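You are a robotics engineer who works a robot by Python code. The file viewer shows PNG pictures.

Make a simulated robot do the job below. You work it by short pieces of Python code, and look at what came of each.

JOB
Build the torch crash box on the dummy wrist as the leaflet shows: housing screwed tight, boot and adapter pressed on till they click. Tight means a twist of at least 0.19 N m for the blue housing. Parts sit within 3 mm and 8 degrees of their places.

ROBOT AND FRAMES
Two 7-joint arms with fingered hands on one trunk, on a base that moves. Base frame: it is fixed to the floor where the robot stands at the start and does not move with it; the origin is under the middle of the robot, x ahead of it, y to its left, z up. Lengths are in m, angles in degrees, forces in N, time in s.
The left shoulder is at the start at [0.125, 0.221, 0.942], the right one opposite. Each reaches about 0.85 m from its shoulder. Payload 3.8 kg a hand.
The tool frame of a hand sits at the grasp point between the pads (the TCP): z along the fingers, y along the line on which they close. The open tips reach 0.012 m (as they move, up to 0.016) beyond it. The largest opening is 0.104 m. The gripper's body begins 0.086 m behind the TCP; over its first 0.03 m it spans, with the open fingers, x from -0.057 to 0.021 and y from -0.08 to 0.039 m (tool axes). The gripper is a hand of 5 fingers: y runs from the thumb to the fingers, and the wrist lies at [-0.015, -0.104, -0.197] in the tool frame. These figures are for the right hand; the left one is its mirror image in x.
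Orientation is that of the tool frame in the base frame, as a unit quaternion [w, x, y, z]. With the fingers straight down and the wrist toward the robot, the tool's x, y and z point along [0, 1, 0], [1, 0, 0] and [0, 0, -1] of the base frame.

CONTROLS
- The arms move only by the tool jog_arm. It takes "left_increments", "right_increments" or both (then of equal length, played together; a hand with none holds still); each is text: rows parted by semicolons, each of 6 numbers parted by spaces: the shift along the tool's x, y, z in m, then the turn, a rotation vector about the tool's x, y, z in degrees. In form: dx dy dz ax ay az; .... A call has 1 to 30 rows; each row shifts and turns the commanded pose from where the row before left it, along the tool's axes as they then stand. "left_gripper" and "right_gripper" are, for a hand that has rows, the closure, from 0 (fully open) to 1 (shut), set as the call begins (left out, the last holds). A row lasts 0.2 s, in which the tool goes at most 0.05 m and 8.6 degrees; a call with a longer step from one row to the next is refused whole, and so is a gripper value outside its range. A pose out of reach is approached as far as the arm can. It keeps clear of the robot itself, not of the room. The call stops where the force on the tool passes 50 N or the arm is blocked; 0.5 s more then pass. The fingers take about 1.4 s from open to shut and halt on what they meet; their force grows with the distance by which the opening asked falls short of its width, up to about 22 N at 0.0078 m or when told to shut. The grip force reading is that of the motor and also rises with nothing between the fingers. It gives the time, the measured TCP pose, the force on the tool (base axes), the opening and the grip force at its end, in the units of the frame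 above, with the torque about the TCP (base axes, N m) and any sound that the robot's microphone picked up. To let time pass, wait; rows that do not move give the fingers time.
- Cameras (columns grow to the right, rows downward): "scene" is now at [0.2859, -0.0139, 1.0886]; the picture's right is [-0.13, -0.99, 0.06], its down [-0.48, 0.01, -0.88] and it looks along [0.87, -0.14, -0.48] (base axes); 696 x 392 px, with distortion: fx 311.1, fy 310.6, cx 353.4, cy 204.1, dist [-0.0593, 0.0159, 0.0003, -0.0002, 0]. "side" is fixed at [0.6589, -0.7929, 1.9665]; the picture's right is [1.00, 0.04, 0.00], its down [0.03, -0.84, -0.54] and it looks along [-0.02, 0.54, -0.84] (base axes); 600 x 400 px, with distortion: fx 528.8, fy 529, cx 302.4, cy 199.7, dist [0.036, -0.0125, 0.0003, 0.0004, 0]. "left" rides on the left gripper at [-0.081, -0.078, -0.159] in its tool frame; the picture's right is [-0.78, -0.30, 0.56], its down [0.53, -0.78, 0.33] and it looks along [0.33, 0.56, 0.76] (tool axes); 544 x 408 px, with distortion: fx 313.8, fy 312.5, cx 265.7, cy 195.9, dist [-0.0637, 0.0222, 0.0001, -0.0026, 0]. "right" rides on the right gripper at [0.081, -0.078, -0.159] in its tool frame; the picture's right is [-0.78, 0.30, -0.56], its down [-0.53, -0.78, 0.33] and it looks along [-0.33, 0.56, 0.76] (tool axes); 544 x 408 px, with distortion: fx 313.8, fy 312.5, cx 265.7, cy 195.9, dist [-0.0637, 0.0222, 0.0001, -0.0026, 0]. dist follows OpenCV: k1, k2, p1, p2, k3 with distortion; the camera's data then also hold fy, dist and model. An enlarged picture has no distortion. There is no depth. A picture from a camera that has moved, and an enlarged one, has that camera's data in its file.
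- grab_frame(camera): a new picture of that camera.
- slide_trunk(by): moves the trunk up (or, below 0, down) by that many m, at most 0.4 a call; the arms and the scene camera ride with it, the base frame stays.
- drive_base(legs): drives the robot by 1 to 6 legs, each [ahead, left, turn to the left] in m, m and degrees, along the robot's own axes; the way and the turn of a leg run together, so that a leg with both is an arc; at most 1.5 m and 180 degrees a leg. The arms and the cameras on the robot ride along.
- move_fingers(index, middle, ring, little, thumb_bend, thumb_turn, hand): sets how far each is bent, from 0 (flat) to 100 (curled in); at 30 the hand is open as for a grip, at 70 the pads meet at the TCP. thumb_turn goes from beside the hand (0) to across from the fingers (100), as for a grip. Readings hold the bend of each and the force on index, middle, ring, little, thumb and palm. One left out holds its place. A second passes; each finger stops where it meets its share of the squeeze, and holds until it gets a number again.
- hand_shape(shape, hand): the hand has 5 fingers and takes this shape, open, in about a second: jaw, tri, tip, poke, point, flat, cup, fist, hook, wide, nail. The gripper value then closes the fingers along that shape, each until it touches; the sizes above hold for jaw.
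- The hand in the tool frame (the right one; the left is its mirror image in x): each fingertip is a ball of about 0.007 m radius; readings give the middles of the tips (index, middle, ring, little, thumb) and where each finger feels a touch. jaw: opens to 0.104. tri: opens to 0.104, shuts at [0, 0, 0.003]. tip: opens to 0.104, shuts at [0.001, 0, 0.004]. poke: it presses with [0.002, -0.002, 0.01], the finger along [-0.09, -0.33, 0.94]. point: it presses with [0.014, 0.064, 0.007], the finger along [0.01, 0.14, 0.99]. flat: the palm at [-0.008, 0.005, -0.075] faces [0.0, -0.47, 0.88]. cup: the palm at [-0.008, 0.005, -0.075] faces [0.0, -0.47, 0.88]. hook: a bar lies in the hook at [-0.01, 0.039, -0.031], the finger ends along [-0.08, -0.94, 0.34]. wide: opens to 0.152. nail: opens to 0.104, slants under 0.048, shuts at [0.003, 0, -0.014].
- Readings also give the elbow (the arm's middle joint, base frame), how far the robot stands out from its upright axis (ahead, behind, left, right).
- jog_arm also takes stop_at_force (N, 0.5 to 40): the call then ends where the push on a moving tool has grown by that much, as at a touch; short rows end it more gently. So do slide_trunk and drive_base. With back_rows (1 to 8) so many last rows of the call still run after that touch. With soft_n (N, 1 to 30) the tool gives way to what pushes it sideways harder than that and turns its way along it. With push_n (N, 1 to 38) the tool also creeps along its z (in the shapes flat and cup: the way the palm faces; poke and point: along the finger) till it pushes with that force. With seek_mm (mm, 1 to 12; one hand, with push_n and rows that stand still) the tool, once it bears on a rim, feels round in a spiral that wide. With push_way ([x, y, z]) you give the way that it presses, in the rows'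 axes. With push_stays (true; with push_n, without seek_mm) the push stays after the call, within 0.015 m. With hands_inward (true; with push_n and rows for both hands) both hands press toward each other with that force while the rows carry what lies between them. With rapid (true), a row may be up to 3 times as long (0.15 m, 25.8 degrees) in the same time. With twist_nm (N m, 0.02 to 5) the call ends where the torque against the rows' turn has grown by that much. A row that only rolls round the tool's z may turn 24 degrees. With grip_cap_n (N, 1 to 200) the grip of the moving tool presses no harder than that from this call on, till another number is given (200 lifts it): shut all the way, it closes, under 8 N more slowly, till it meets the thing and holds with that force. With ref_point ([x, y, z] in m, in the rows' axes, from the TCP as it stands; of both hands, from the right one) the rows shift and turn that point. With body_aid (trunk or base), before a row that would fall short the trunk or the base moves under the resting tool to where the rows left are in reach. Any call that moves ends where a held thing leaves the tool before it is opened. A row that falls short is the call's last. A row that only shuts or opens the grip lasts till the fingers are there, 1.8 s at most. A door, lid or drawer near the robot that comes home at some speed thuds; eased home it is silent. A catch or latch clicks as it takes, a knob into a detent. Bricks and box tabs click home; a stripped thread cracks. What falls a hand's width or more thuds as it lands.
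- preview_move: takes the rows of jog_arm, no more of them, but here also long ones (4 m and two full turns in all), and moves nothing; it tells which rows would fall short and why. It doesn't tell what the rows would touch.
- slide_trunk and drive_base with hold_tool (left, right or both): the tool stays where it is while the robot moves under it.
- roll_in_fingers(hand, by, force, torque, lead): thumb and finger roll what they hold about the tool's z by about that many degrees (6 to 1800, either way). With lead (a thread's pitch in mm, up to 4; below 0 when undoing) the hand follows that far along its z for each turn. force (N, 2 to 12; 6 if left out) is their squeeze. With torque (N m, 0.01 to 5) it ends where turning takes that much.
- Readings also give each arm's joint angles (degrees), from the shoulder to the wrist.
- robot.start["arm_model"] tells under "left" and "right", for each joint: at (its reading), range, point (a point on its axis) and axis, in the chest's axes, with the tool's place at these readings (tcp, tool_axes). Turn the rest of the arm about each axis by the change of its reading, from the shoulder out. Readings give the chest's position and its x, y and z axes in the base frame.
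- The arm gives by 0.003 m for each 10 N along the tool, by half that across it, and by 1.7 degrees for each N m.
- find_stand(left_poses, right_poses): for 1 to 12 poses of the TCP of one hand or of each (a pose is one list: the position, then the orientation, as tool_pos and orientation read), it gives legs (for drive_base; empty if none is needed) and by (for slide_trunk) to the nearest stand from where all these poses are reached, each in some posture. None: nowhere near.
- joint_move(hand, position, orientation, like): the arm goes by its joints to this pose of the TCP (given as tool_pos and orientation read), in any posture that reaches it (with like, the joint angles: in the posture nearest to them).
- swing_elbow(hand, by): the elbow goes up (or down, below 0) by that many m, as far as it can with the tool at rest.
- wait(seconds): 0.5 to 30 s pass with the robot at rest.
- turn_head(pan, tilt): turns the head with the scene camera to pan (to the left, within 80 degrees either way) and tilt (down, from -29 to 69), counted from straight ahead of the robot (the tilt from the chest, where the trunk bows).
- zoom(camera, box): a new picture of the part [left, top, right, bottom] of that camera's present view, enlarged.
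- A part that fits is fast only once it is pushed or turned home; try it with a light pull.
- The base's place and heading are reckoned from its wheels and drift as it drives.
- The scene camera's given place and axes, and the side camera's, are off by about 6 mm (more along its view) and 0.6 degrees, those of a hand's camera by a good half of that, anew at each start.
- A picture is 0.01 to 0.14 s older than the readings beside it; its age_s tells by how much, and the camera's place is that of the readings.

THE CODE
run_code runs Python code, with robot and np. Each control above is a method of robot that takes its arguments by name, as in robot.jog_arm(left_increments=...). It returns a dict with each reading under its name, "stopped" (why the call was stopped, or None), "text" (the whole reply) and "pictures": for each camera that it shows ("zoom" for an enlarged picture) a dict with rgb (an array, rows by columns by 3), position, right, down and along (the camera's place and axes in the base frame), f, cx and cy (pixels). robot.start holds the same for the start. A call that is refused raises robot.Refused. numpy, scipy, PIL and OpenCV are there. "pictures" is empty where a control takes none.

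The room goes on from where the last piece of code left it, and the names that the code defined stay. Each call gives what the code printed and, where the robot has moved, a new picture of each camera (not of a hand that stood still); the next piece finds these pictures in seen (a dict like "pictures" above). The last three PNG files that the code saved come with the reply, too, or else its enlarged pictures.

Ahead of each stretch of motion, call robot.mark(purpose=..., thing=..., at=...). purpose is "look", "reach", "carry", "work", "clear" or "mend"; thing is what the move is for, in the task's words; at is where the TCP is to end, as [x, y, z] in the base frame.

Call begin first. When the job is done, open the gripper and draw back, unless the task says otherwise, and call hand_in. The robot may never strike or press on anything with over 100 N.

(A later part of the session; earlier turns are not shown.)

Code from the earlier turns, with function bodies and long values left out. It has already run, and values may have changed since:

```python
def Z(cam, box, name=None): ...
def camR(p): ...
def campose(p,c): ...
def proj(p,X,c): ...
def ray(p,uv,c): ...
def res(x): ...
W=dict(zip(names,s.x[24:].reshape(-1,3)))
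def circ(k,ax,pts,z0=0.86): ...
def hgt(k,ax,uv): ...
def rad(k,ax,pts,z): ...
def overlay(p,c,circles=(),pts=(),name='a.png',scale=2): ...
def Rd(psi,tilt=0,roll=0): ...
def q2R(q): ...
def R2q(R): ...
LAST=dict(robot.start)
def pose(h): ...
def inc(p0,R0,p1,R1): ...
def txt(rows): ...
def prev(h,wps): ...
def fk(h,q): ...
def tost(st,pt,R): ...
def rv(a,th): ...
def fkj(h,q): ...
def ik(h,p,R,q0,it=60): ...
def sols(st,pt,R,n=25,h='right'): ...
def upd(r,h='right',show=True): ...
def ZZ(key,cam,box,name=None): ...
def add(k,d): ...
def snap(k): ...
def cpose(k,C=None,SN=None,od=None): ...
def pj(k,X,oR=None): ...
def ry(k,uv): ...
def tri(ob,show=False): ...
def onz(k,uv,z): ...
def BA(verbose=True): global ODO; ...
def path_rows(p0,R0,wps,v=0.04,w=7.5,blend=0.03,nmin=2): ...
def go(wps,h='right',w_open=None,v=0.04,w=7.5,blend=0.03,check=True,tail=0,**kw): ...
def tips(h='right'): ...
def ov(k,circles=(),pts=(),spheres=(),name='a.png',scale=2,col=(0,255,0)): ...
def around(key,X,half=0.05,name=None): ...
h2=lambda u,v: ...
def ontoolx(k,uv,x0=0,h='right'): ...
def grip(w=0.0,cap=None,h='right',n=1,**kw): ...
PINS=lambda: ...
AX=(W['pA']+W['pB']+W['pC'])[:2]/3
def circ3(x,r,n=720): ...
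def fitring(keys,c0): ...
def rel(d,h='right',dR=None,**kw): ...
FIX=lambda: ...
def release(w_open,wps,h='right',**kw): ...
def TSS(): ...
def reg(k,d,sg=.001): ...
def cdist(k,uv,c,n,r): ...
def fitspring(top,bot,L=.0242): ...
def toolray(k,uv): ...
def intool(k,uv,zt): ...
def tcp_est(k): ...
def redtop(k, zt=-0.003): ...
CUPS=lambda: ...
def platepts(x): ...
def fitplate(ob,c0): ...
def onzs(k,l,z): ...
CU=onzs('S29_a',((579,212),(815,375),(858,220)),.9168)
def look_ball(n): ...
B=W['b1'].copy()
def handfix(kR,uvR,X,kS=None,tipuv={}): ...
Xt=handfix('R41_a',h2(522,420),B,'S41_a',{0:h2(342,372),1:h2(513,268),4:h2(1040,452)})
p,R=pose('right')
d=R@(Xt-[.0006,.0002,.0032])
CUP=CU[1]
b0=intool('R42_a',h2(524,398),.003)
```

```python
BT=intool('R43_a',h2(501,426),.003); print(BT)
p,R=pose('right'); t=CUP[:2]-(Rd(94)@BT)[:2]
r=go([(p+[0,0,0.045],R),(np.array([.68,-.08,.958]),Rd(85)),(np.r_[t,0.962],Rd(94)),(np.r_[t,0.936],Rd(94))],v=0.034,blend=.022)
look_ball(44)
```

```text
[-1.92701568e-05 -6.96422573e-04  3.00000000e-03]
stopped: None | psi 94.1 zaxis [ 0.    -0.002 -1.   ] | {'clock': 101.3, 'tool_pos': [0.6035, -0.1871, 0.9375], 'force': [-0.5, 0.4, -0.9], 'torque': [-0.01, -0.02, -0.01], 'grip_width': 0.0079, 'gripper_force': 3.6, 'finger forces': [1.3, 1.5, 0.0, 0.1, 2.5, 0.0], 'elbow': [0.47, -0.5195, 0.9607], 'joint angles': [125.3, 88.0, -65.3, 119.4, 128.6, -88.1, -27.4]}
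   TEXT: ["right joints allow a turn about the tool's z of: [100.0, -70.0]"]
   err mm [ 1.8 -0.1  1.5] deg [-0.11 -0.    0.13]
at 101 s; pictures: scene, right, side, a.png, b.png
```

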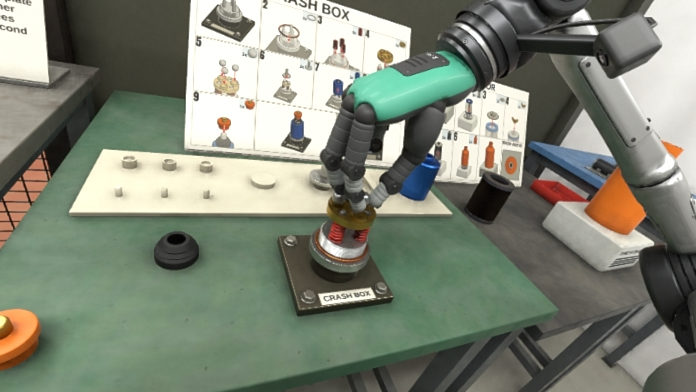

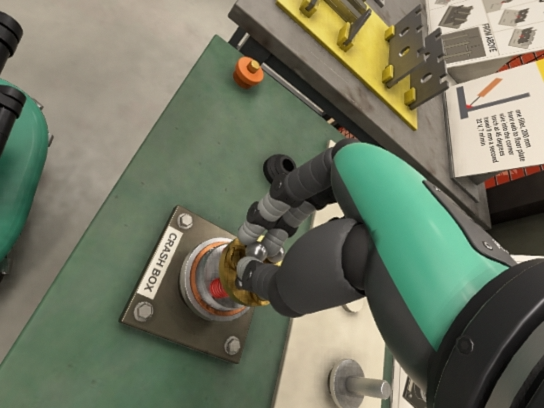

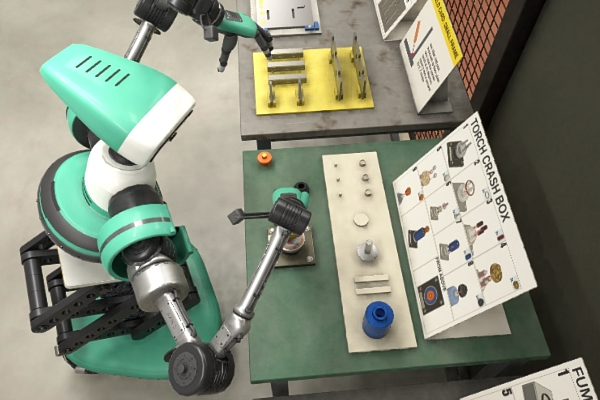

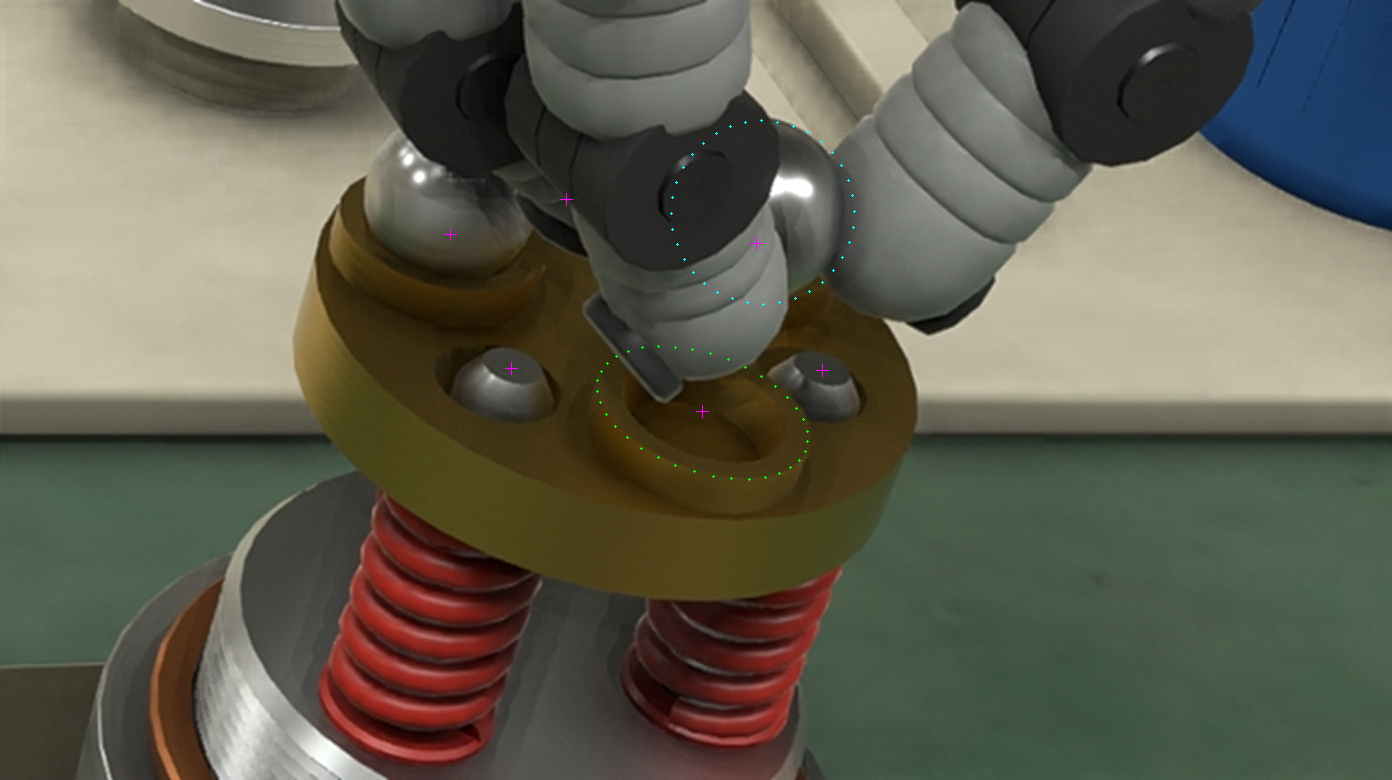

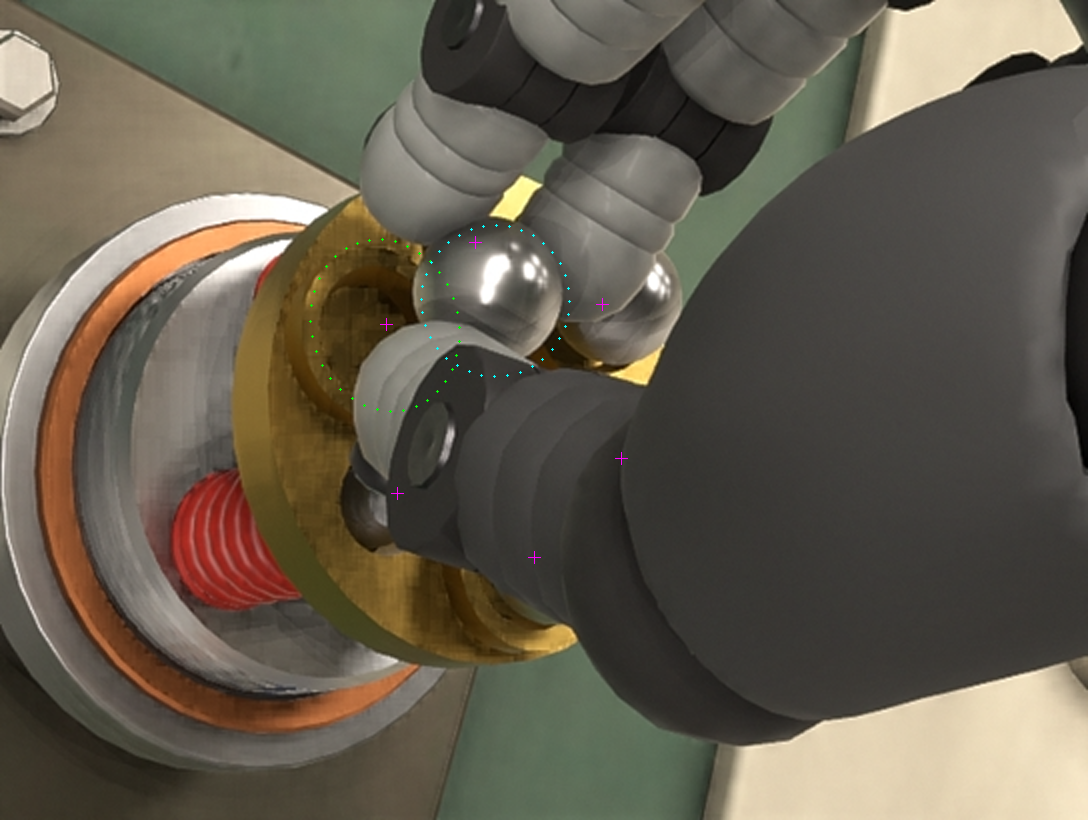

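```python
W['ball2']=np.array([.6237,-.1708,.9201]); W['k2']=CU[1]
reg('S44_a',{'pA':h2(511,366),'pB':h2(822,368)},.0004)
reg('R44_a',{'ball2':h2(618,302),'NL':h2(17,76)})
print(pj('R44_a',CUP)*2)
b=tri({'S44_a':h2(750,210),'R44_a':h2(488,291)},True)
d=np.r_[CUP[:2],.9222]-b; print(d)
assert np.abs(d[:2]).max()<.004
r=rel([[d[0],d[1],-.003],d],v=0.004,blend=.002,stop_at_force=1.5)
look_ball(45)
```

```text
reg S44_a [0.  0.2 0. ] [ 0.2 -0.1 -0.2  0.2]
reg R44_a [ 0.5 -0.9  0.1] [ 0.2 -0.4 -0.2  0.4]
[380.33205616 332.28596318]
[ 0.6026 -0.1864  0.9349] {'S44_a': [0.3, 0.6], 'R44_a': [0.5, -0.1]}
[-0.00084258 -0.00130559 -0.01270493]
stopped: stopped in row 5 (right hand): the force on the tool changed by as much as was asked; the commanded pose now lies on the row's line, as far along as the tool got | psi 94.0 zaxis [-0.002 -0.002 -1.   ] | {'clock': 102.9, 'tool_pos': [0.6023, -0.1888, 0.9278], 'force': [0.1, -0.3, -0.5], 'torque': [-0.01, 0.03, 0.02], 'grip_width': 0.0079, 'gripper_force': 3.4, 'finger forces': [1.4, 2.1, 0.0, 0.1, 2.8, 0.0], 'elbow': [0.4611, -0.5241, 0.9589], 'joint angles': [124.1, 89.5, -65.7, 120.6, 128.4, -86.9, -28.4]}
   TEXT: ["right joints allow a turn about the tool's z of: [100.0, -70.0]", "stopped in row 5 (right hand): the force on the tool changed by as much as was asked; the commanded pose now lies on the row's line, as far along as the tool got"]
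   err mm [-0.4 -0.4  3. ] deg [-0.    0.11 -0.11]
at 103 s; pictures: scene, right, side, a.png, b.png
```

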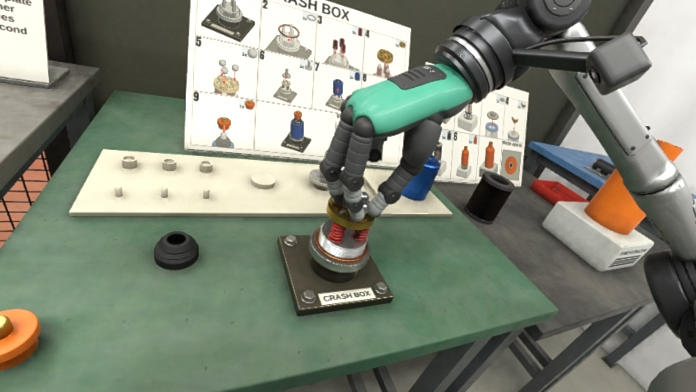

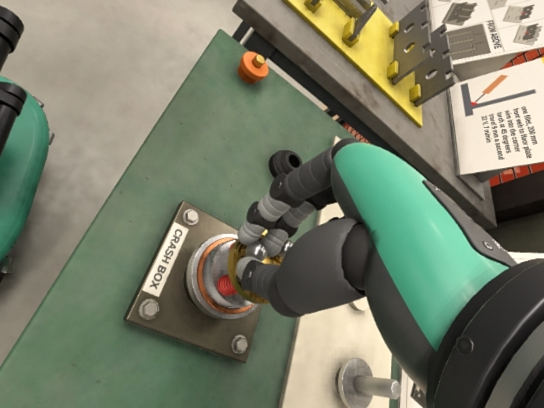

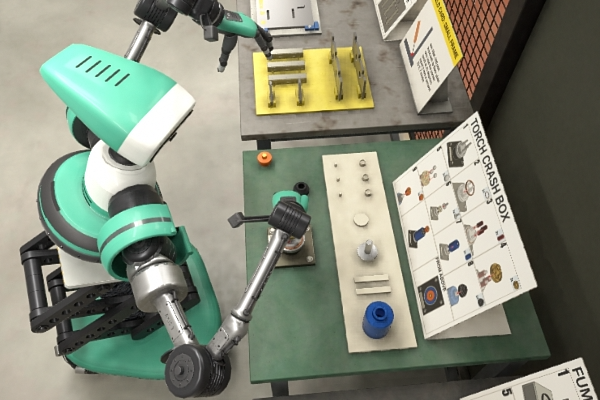

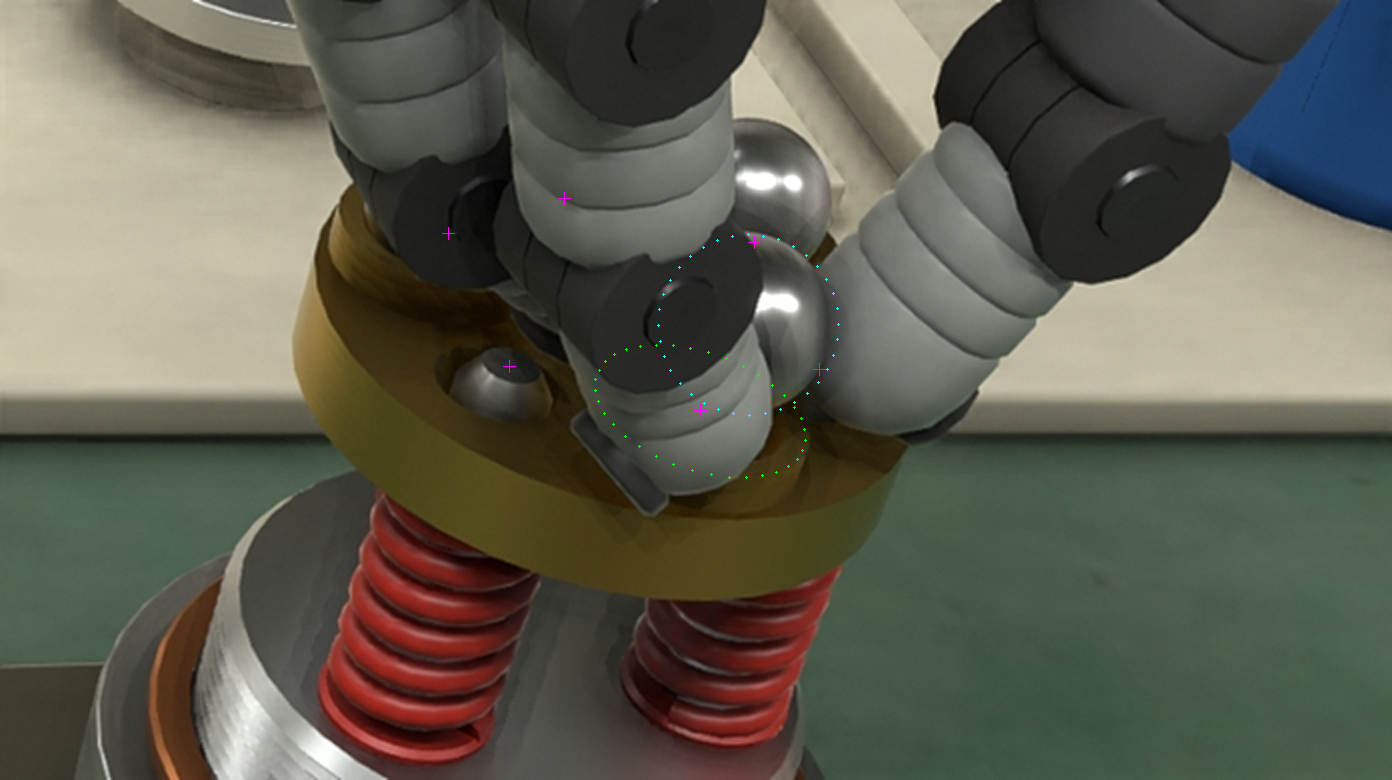

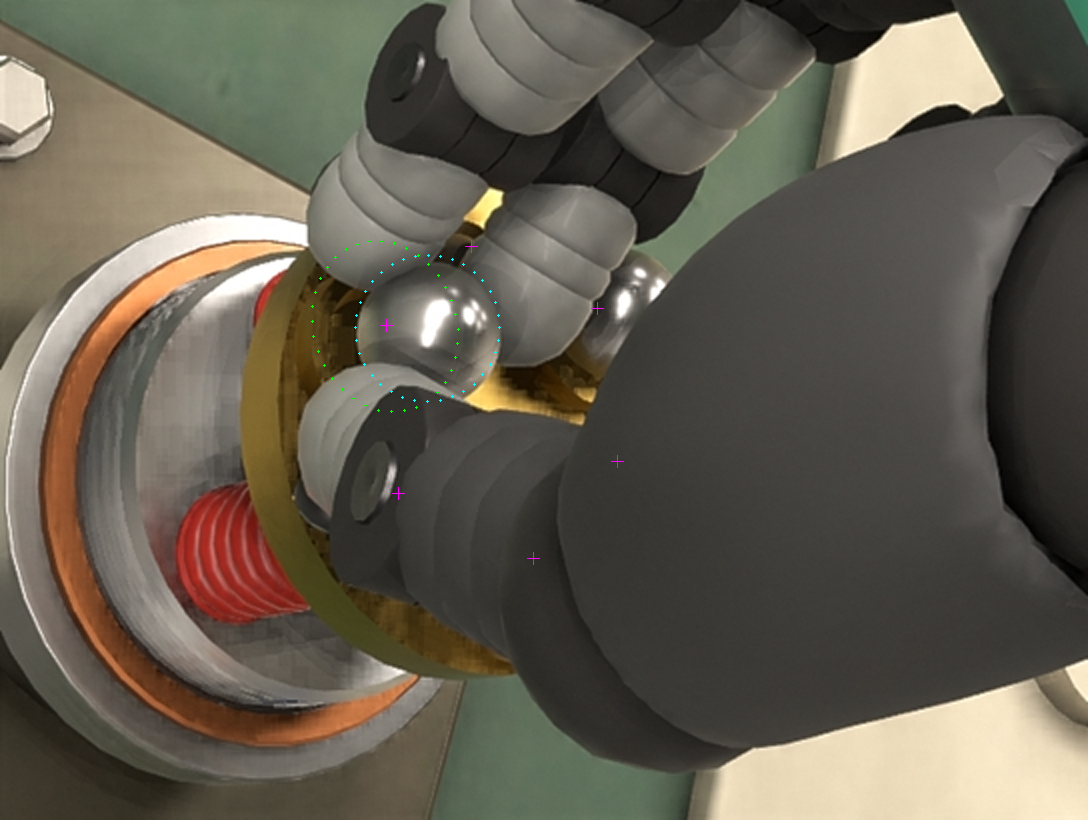

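```python
r=rel([[0,.0002,-.002]],v=0.003,stop_at_force=2.5)
p,R=pose('right')
robot.mark(purpose='clear',thing='third steel ball',at=[p[0],p[1],0.955])
r=release(0.016,[(np.r_[p[:2],0.955],R)],v=0.02)
around('S46_b',[*AX,.915],.03); ov('S46_b',[],PINS(),[(*c[:2],.9203,.007) for c in CU],'a.png')
around('R46_a',[*AX,.92],.04); ov('R46_a',[],PINS(),[(*c[:2],.9203,.007) for c in CU],'b.png')
around('S46_c',W['stem']-[0,0,.03],.045); ov('S46_c',[(*W['stem'][:2],.8455,.0236),(*W['stem'][:2],.8405,.0236),(*W['stem'][:2],.8895,.008)],[W['stem']],[],'c.png')
```

```text
stopped: stopped in row 2 (right hand): the force on the tool changed by as much as was asked; the commanded pose now lies on the row's line, as far along as the tool got | psi 94.0 zaxis [ 0.    -0.002 -1.   ] | {'clock': 104.0, 'tool_pos': [0.6004, -0.1885, 0.9266], 'force': [0.6, -0.2, 1.0], 'torque': [0.01, -0.02, 0.0], 'grip_width': 0.0079, 'gripper_force': 3.4, 'finger forces': [1.3, 3.2, 0.0, 0.1, 2.9, 0.0], 'elbow': [0.4641, -0.5228, 0.9586], 'joint angles': [124.0, 89.7, -65.6, 120.9, 128.4, -86.8, -28.4]}
   TEXT: ["right joints allow a turn about the tool's z of: [100.0, -70.0]", "stopped in row 2 (right hand): the force on the tool changed by as much as was asked; the commanded pose now lies on the row's line, as far along as the tool got"]
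   err mm [-1.9  0.1  0.8] deg [ 0.   -0.11  0.  ]
stopped: None | psi 94.1 zaxis [ 0.    -0.002 -1.   ] | {'clock': 106.5, 'tool_pos': [0.6006, -0.1887, 0.9536], 'force': [0.5, -0.6, -0.1], 'torque': [0.01, -0.03, 0.02], 'grip_width': 0.0153, 'gripper_force': 0.1, 'finger forces': [0.0, 0.1, 0.0, 0.0, 0.0, 0.0], 'elbow': [0.4757, -0.5184, 0.9629], 'joint angles': [125.6, 86.6, -62.9, 117.7, 129.3, -90.5, -25.9]}
   TEXT: ["right joints allow a turn about the tool's z of: [110.0, -60.0]"]
at 107 s; pictures: scene, right, side, a.png, b.png, c.png
```

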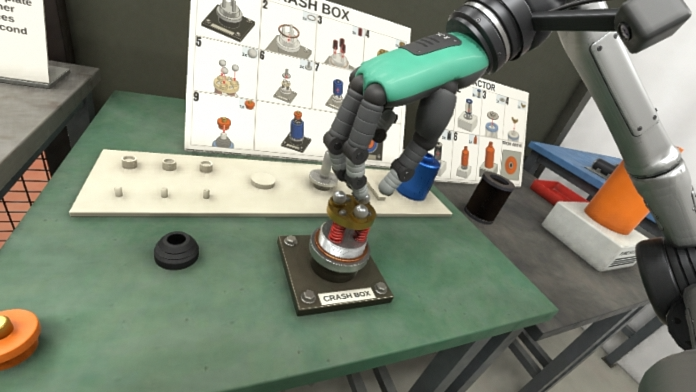

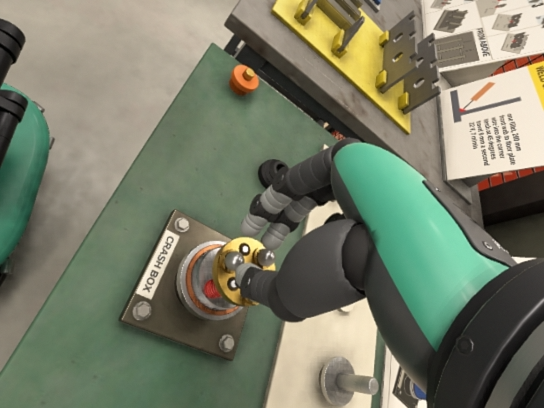

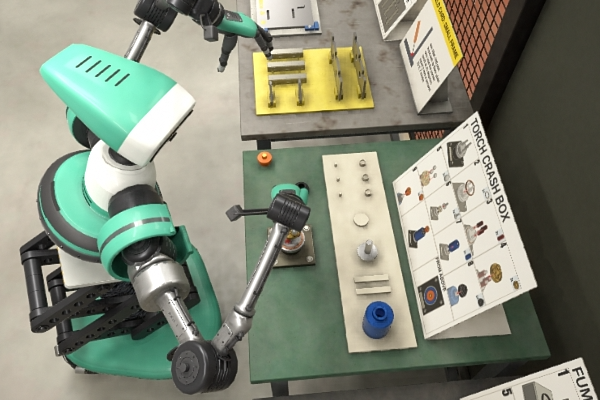

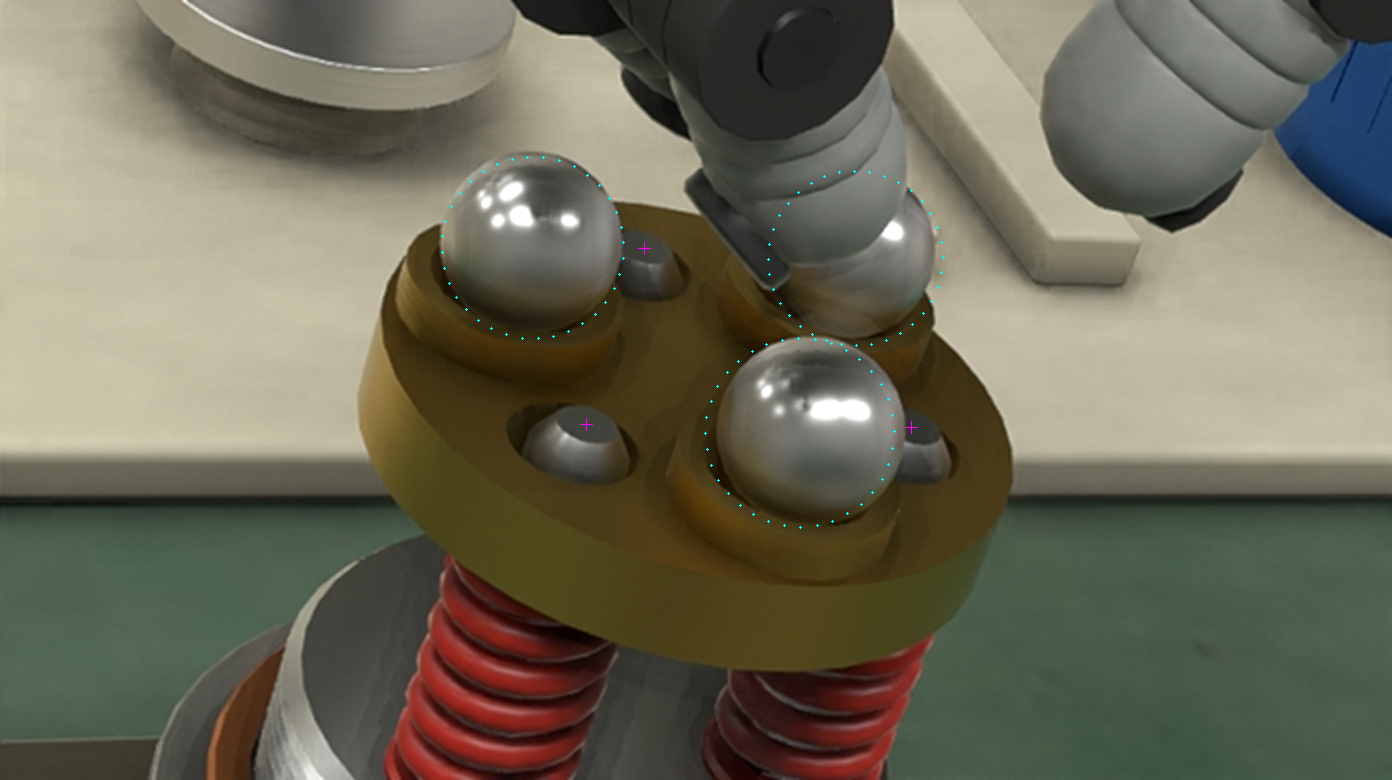

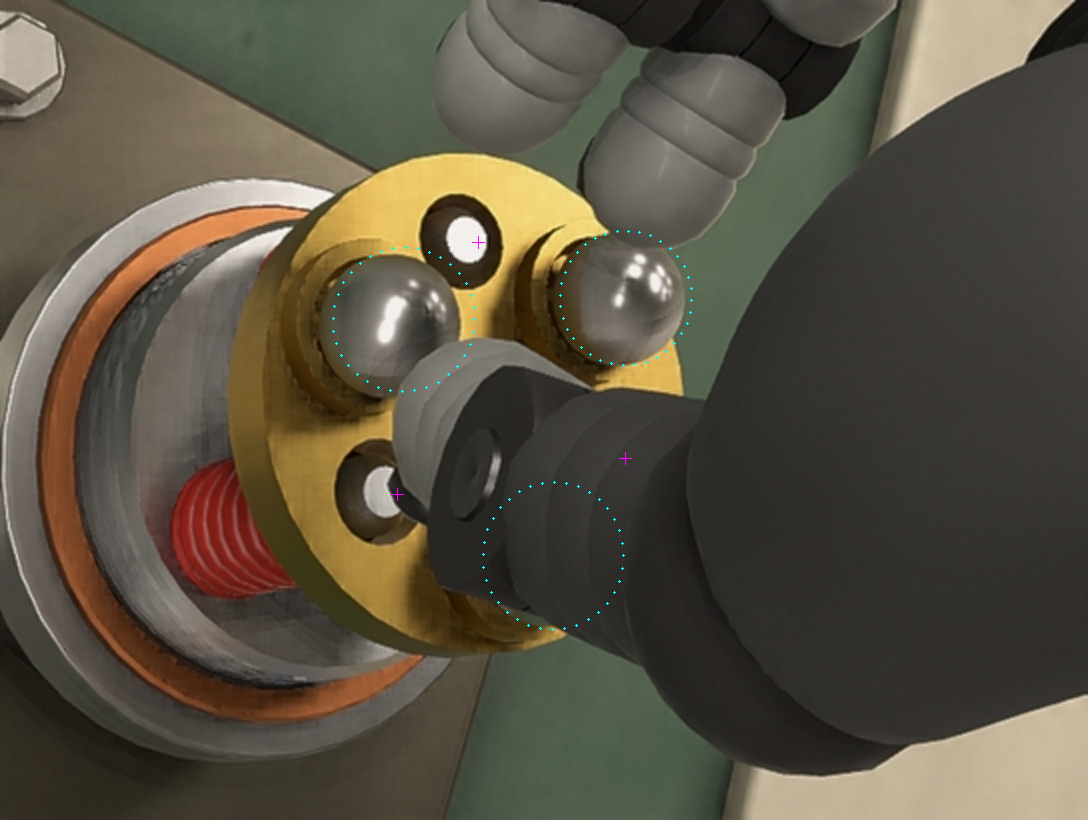

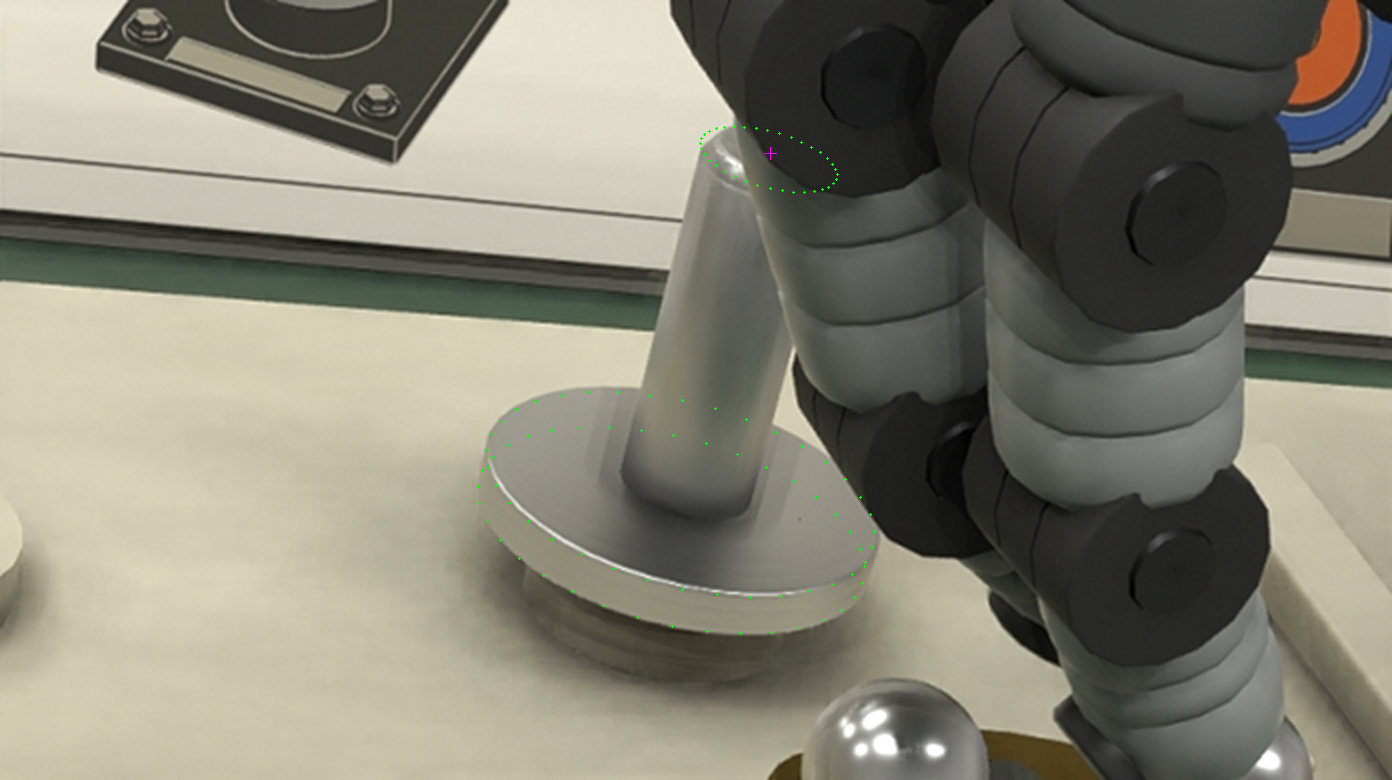

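```python
ST=W['stem'].copy(); p,R=pose('right')
robot.mark(purpose='reach',thing='steel stem',at=[ST[0],ST[1],0.879])
t=ST[:2]-(Rd(80)@[.0004,.0005,0])[:2]
r=go([(np.r_[t-[.02,0],0.955],Rd(80)),(np.r_[t,0.93],Rd(80)),(np.r_[t,0.906],Rd(80))],v=0.035,blend=.02,w_open=0.03)
around('S47_a',ST-[0,0,.012],.045); ov('S47_a',[(*ST,.0068)],[ST],TSS(),'a.png')
around('R47_a',ST,.04); ov('R47_a',[(*ST,.0068)],[ST],TSS(),'b.png')
around('S47_b',[*AX,.915],.03); ov('S47_b',[],PINS(),[(*c[:2],.9203,.007) for c in CU],'c.png')
```

```text
stopped: None | psi 80.1 zaxis [ 0.006 -0.003 -1.   ] | {'clock': 108.9, 'tool_pos': [0.8007, -0.2044, 0.9046], 'force': [0.5, 0.3, -0.4], 'torque': [0.01, 0.03, 0.0], 'grip_width': 0.0295, 'gripper_force': 0.0, 'finger forces': [0.1, 0.0, 0.0, 0.0, 0.0, 0.1], 'elbow': [0.5406, -0.461, 0.96], 'joint angles': [116.2, 70.1, -66.0, 81.7, 111.4, -87.6, -39.0]}
   TEXT: ["right joints allow a turn about the tool's z of: [190.0, -50.0]"]
   err mm [-0.4 -0.5 -1.4] deg [-0.14 -0.33  0.13]
at 109 s; pictures: scene, right, side, a.png, b.png, c.png
```

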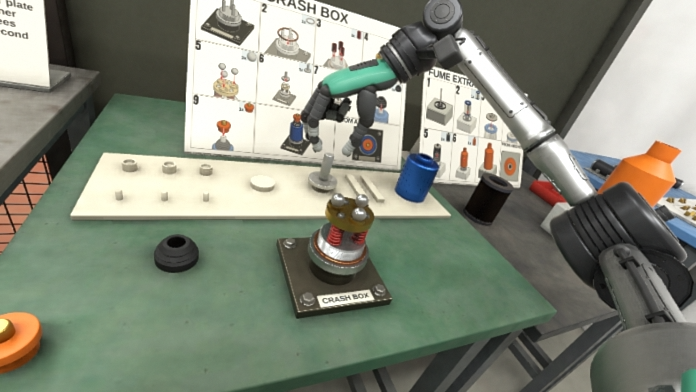

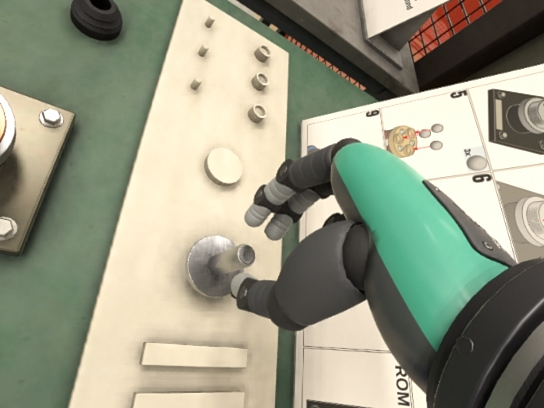

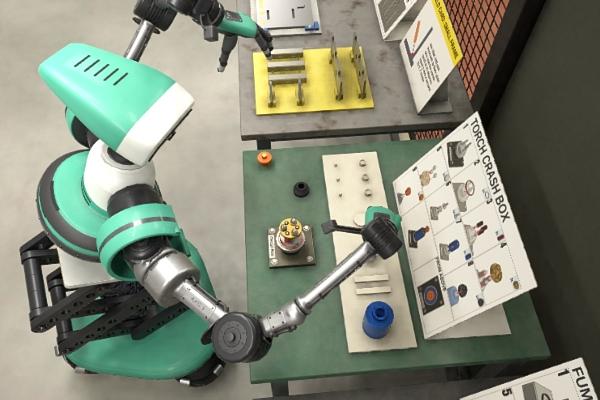

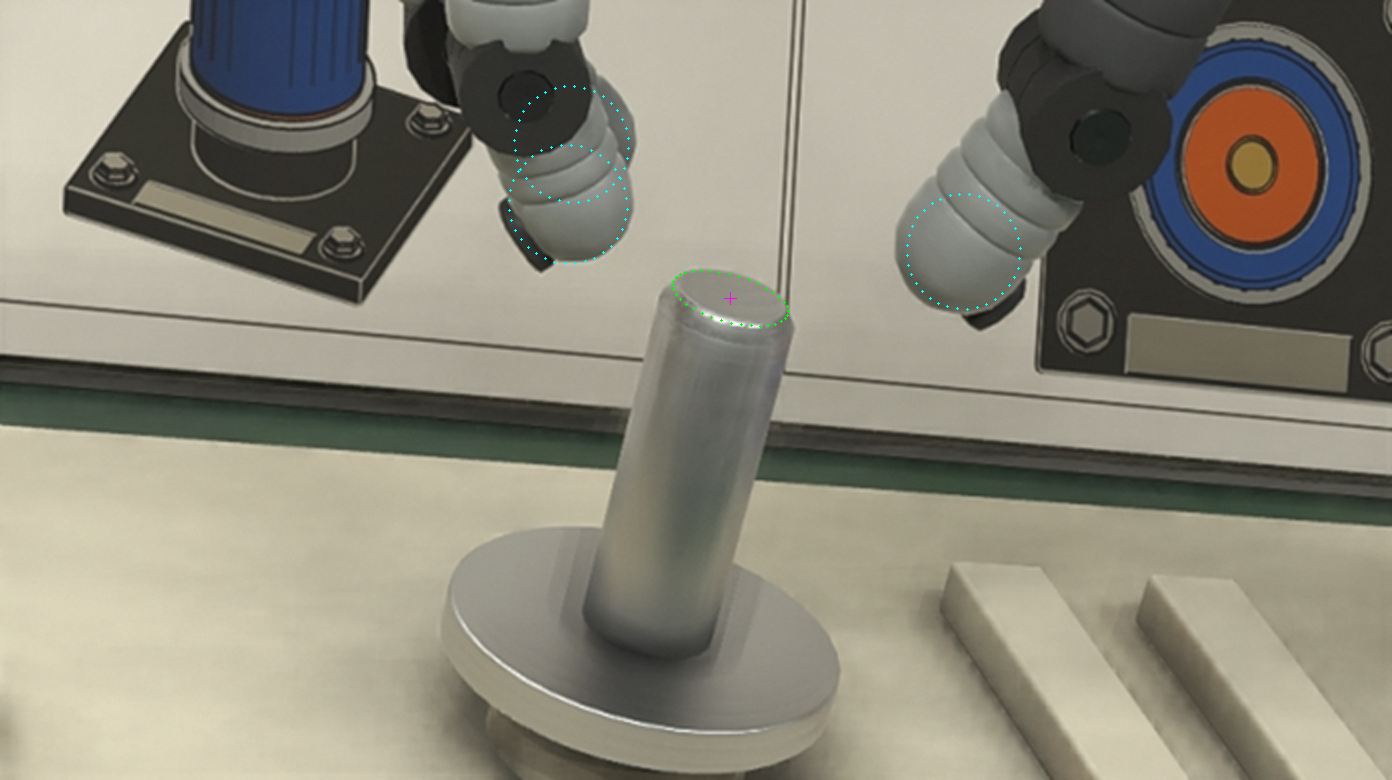

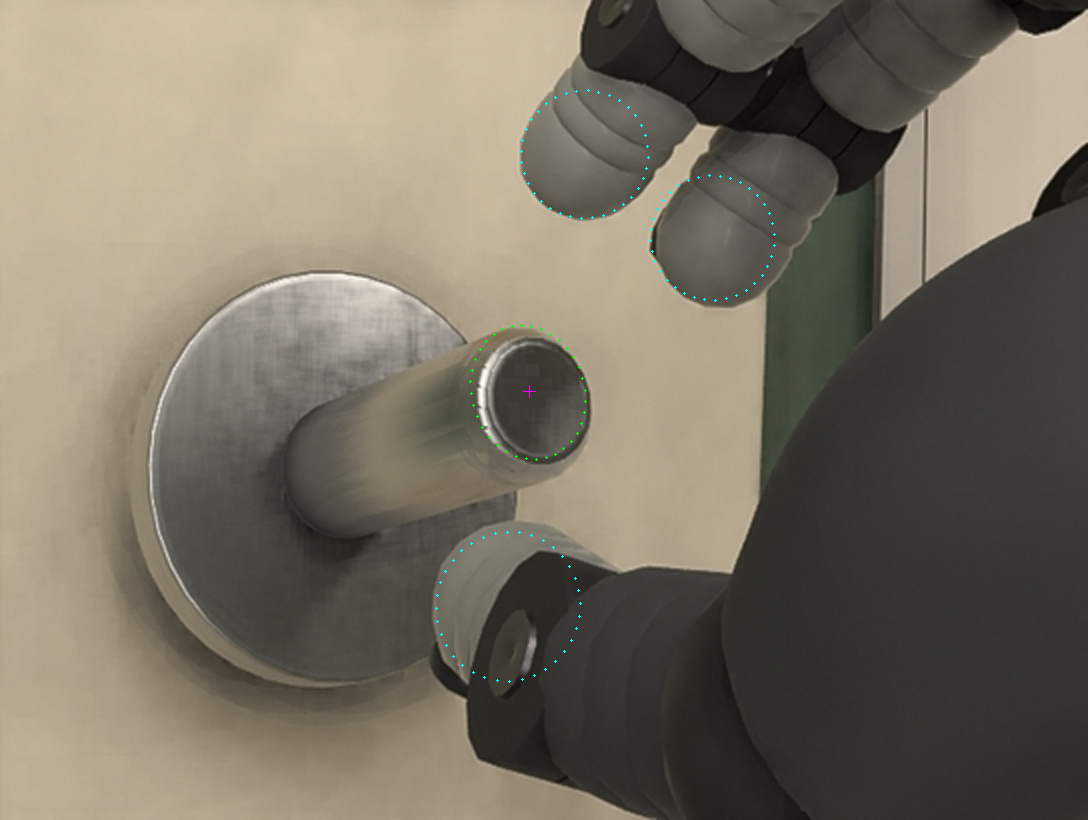

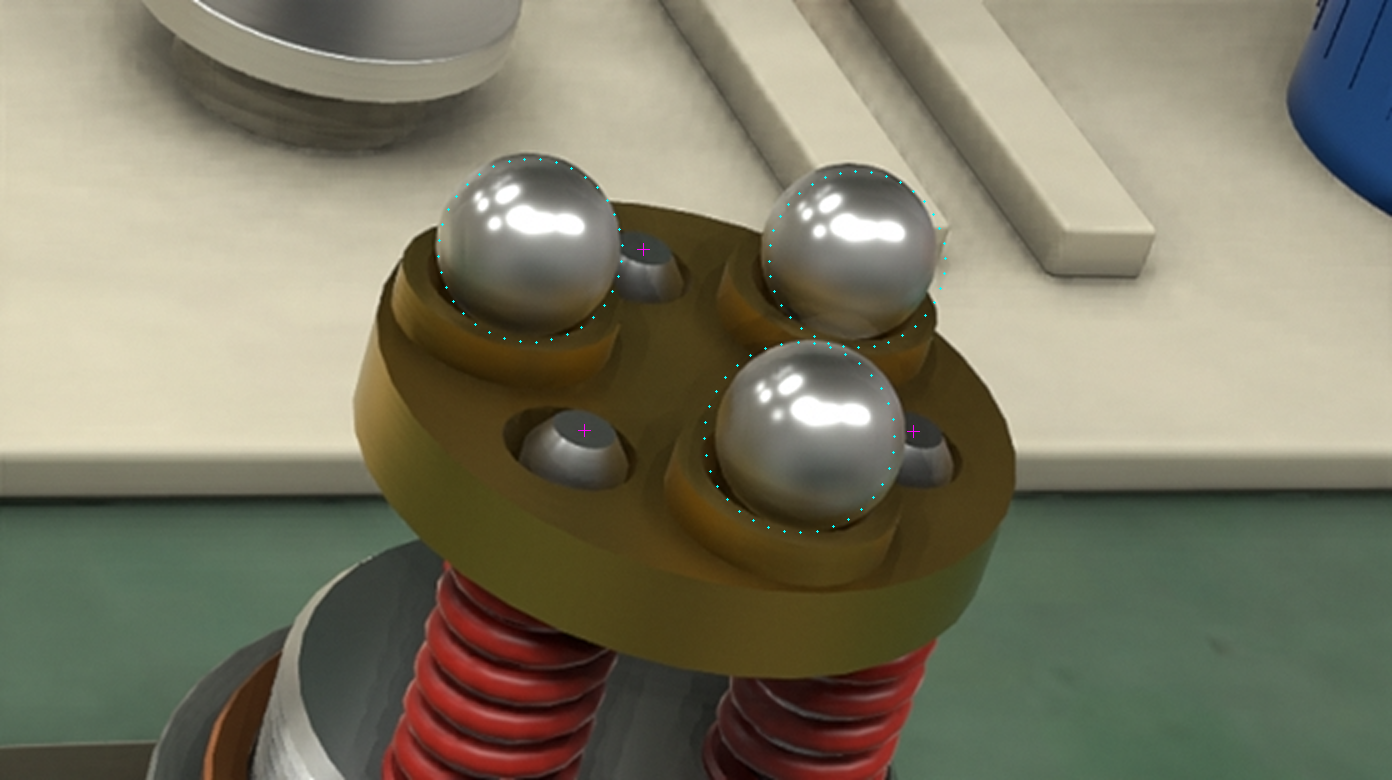

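```python
Xt=handfix('R47_a',h2(538,399),ST,'S47_a',{0:h2(572,202),4:h2(960,248)})
p,R=pose('right'); d=R@(Xt-[.0003,.0003,-.0085]); print(d)
r=rel([[d[0],d[1],-.006],d],v=0.009,blend=.003,stop_at_force=3)
assert r['stopped'] is None
r=grip(0.0,cap=5)
print(LAST['right_fingertips'])
around('S48_a',ST-[0,0,.025],.045); ov('S48_a',[(*ST,.0068),(*ST[:2],.8455,.0236)],[ST],TSS(),'a.png')
around('R48_a',ST-[0,0,.01],.04); ov('R48_a',[(*ST,.0068)],[ST],[],'b.png')
```

```text
tcp [ 0.8003 -0.2037  0.9055] vs [ 0.8008 -0.2044  0.9053] in tool [-0.0004  0.0005  0.0153]
[ 8.35894834e-04 -1.92396159e-05 -2.38366200e-02]
stopped: None | psi 80.2 zaxis [ 0.006 -0.003 -1.   ] | {'clock': 110.4, 'tool_pos': [0.8017, -0.2049, 0.8826], 'force': [0.4, 0.0, -0.5], 'torque': [0.02, -0.02, 0.0], 'grip_width': 0.0295, 'gripper_force': 0.1, 'finger forces': [0.0, 0.0, 0.0, 0.1, 0.1, 0.0], 'elbow': [0.5353, -0.4674, 0.9525], 'joint angles': [113.1, 71.5, -66.3, 83.3, 111.6, -84.7, -40.3]}
   TEXT: ["right joints allow a turn about the tool's z of: [190.0, -50.0]"]
   err mm [ 0.2 -0.5  1.8] deg [-0.    0.    0.11]
stopped: None | psi 80.1 zaxis [ 0.006 -0.003 -1.   ] | {'clock': 112.1, 'tool_pos': [0.8019, -0.2047, 0.8826], 'force': [0.5, -0.8, 0.4], 'torque': [0.0, -0.02, -0.02], 'grip_width': 0.0092, 'gripper_force': 4.3, 'finger forces': [2.7, 1.5, 0.0, 0.1, 3.4, 0.1], 'elbow': [0.5353, -0.4674, 0.9525], 'joint angles': [113.2, 71.5, -66.4, 83.3, 111.6, -84.7, -40.3]}
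   TEXT: ["right joints allow a turn about the tool's z of: [190.0, -50.0]"]
[[0.009, 0.0124, 0.0041], [-0.0079, 0.0096, 0.0051], [-0.0251, -0.0071, -0.0604], [-0.0356, -0.0077, -0.0664], [-0.0011, -0.0133, 0.0033]]
at 112 s; pictures: scene, right, side, a.png, b.png
```

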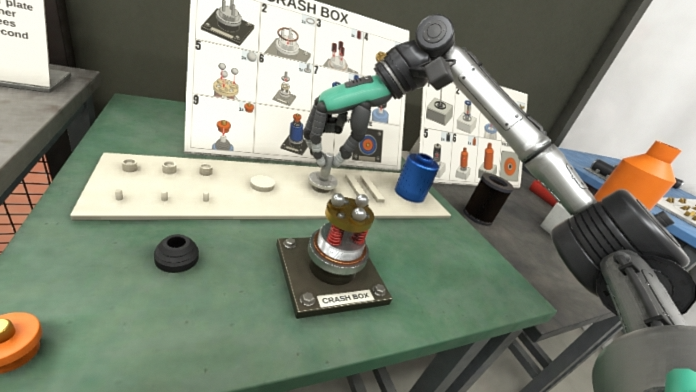

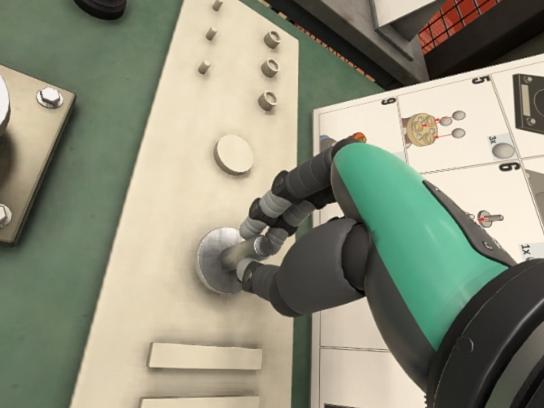

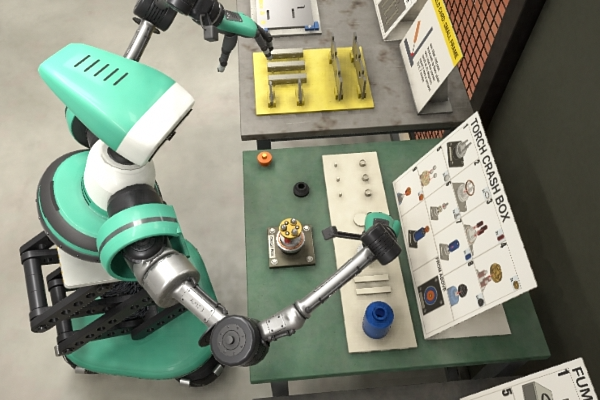

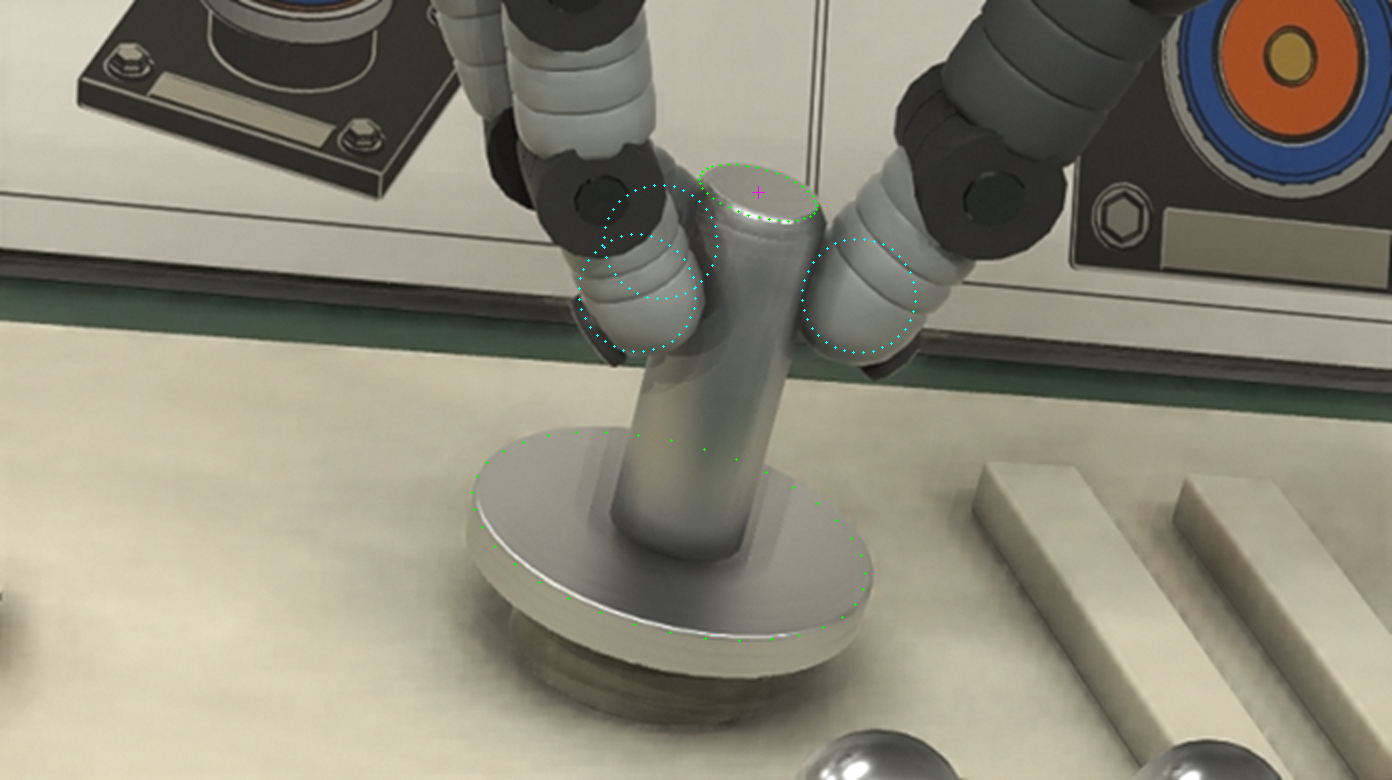

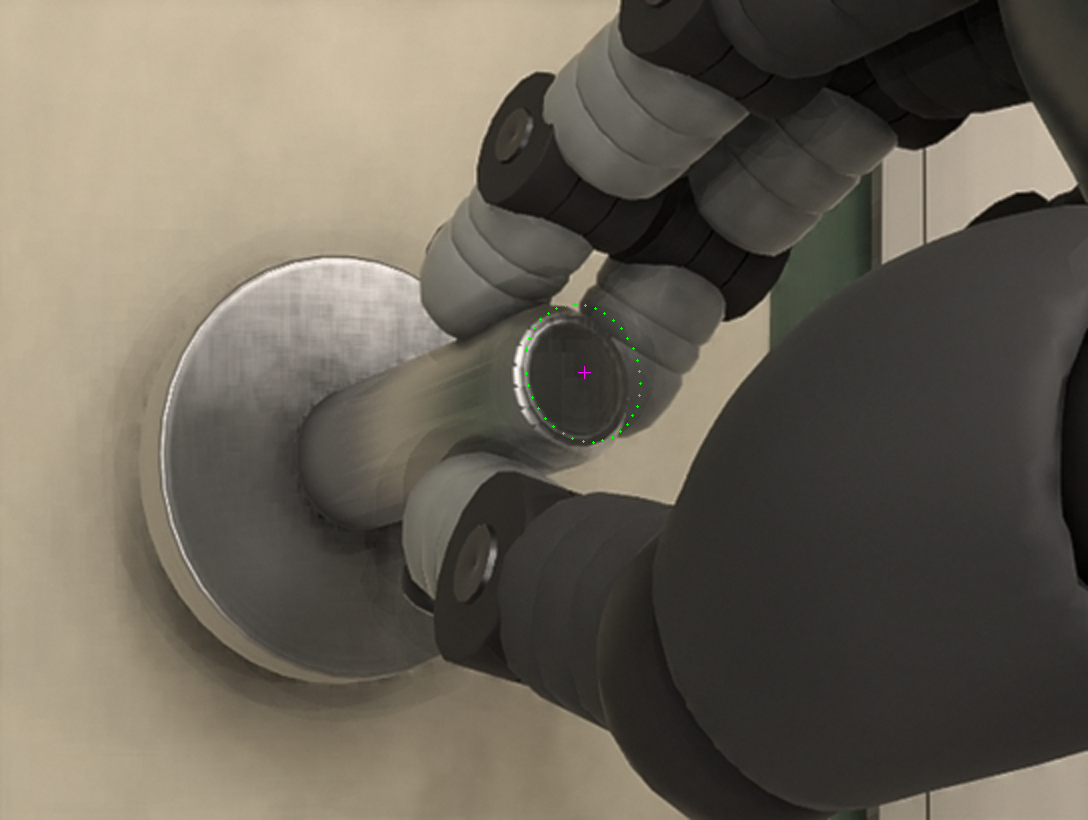

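```python
robot.mark(purpose='carry',thing='steel stem onto the balls',at=[AX[0],AX[1],0.969])
s0=intool('R48_a',h2(576,378),-.008); print(s0)
r=rel([[0,0,.05]],v=0.018,grip_cap_n=7)
around('S49_a',ST+[0,0,-.005],.06); ov('S49_a',[],[ST+[0,0,.05]],[],'a.png')
ZZ('R49_a','right',[170,190,310,310]); ov('R49_a',[],[],[],'b.png')
```

```text
[ 0.00158822 -0.00023592 -0.008     ]
stopped: None | psi 80.1 zaxis [ 0.006 -0.003 -1.   ] | {'clock': 113.5, 'tool_pos': [0.8022, -0.2043, 0.934], 'force': [0.2, 0.2, -1.0], 'torque': [-0.03, 0.01, 0.01], 'grip_width': 0.008, 'gripper_force': 6.4, 'finger forces': [4.1, 2.1, 0.0, 0.0, 5.4, 0.0], 'elbow': [0.5478, -0.4485, 0.9699], 'joint angles': [122.6, 67.4, -68.5, 77.9, 111.8, -90.9, -38.3]}
   TEXT: ["right joints allow a turn about the tool's z of: [180.0, -40.0]"]
   err mm [0.3 0.4 1.4] deg [0. 0. 0.]
at 113 s; pictures: scene, right, side, a.png, b.png
```

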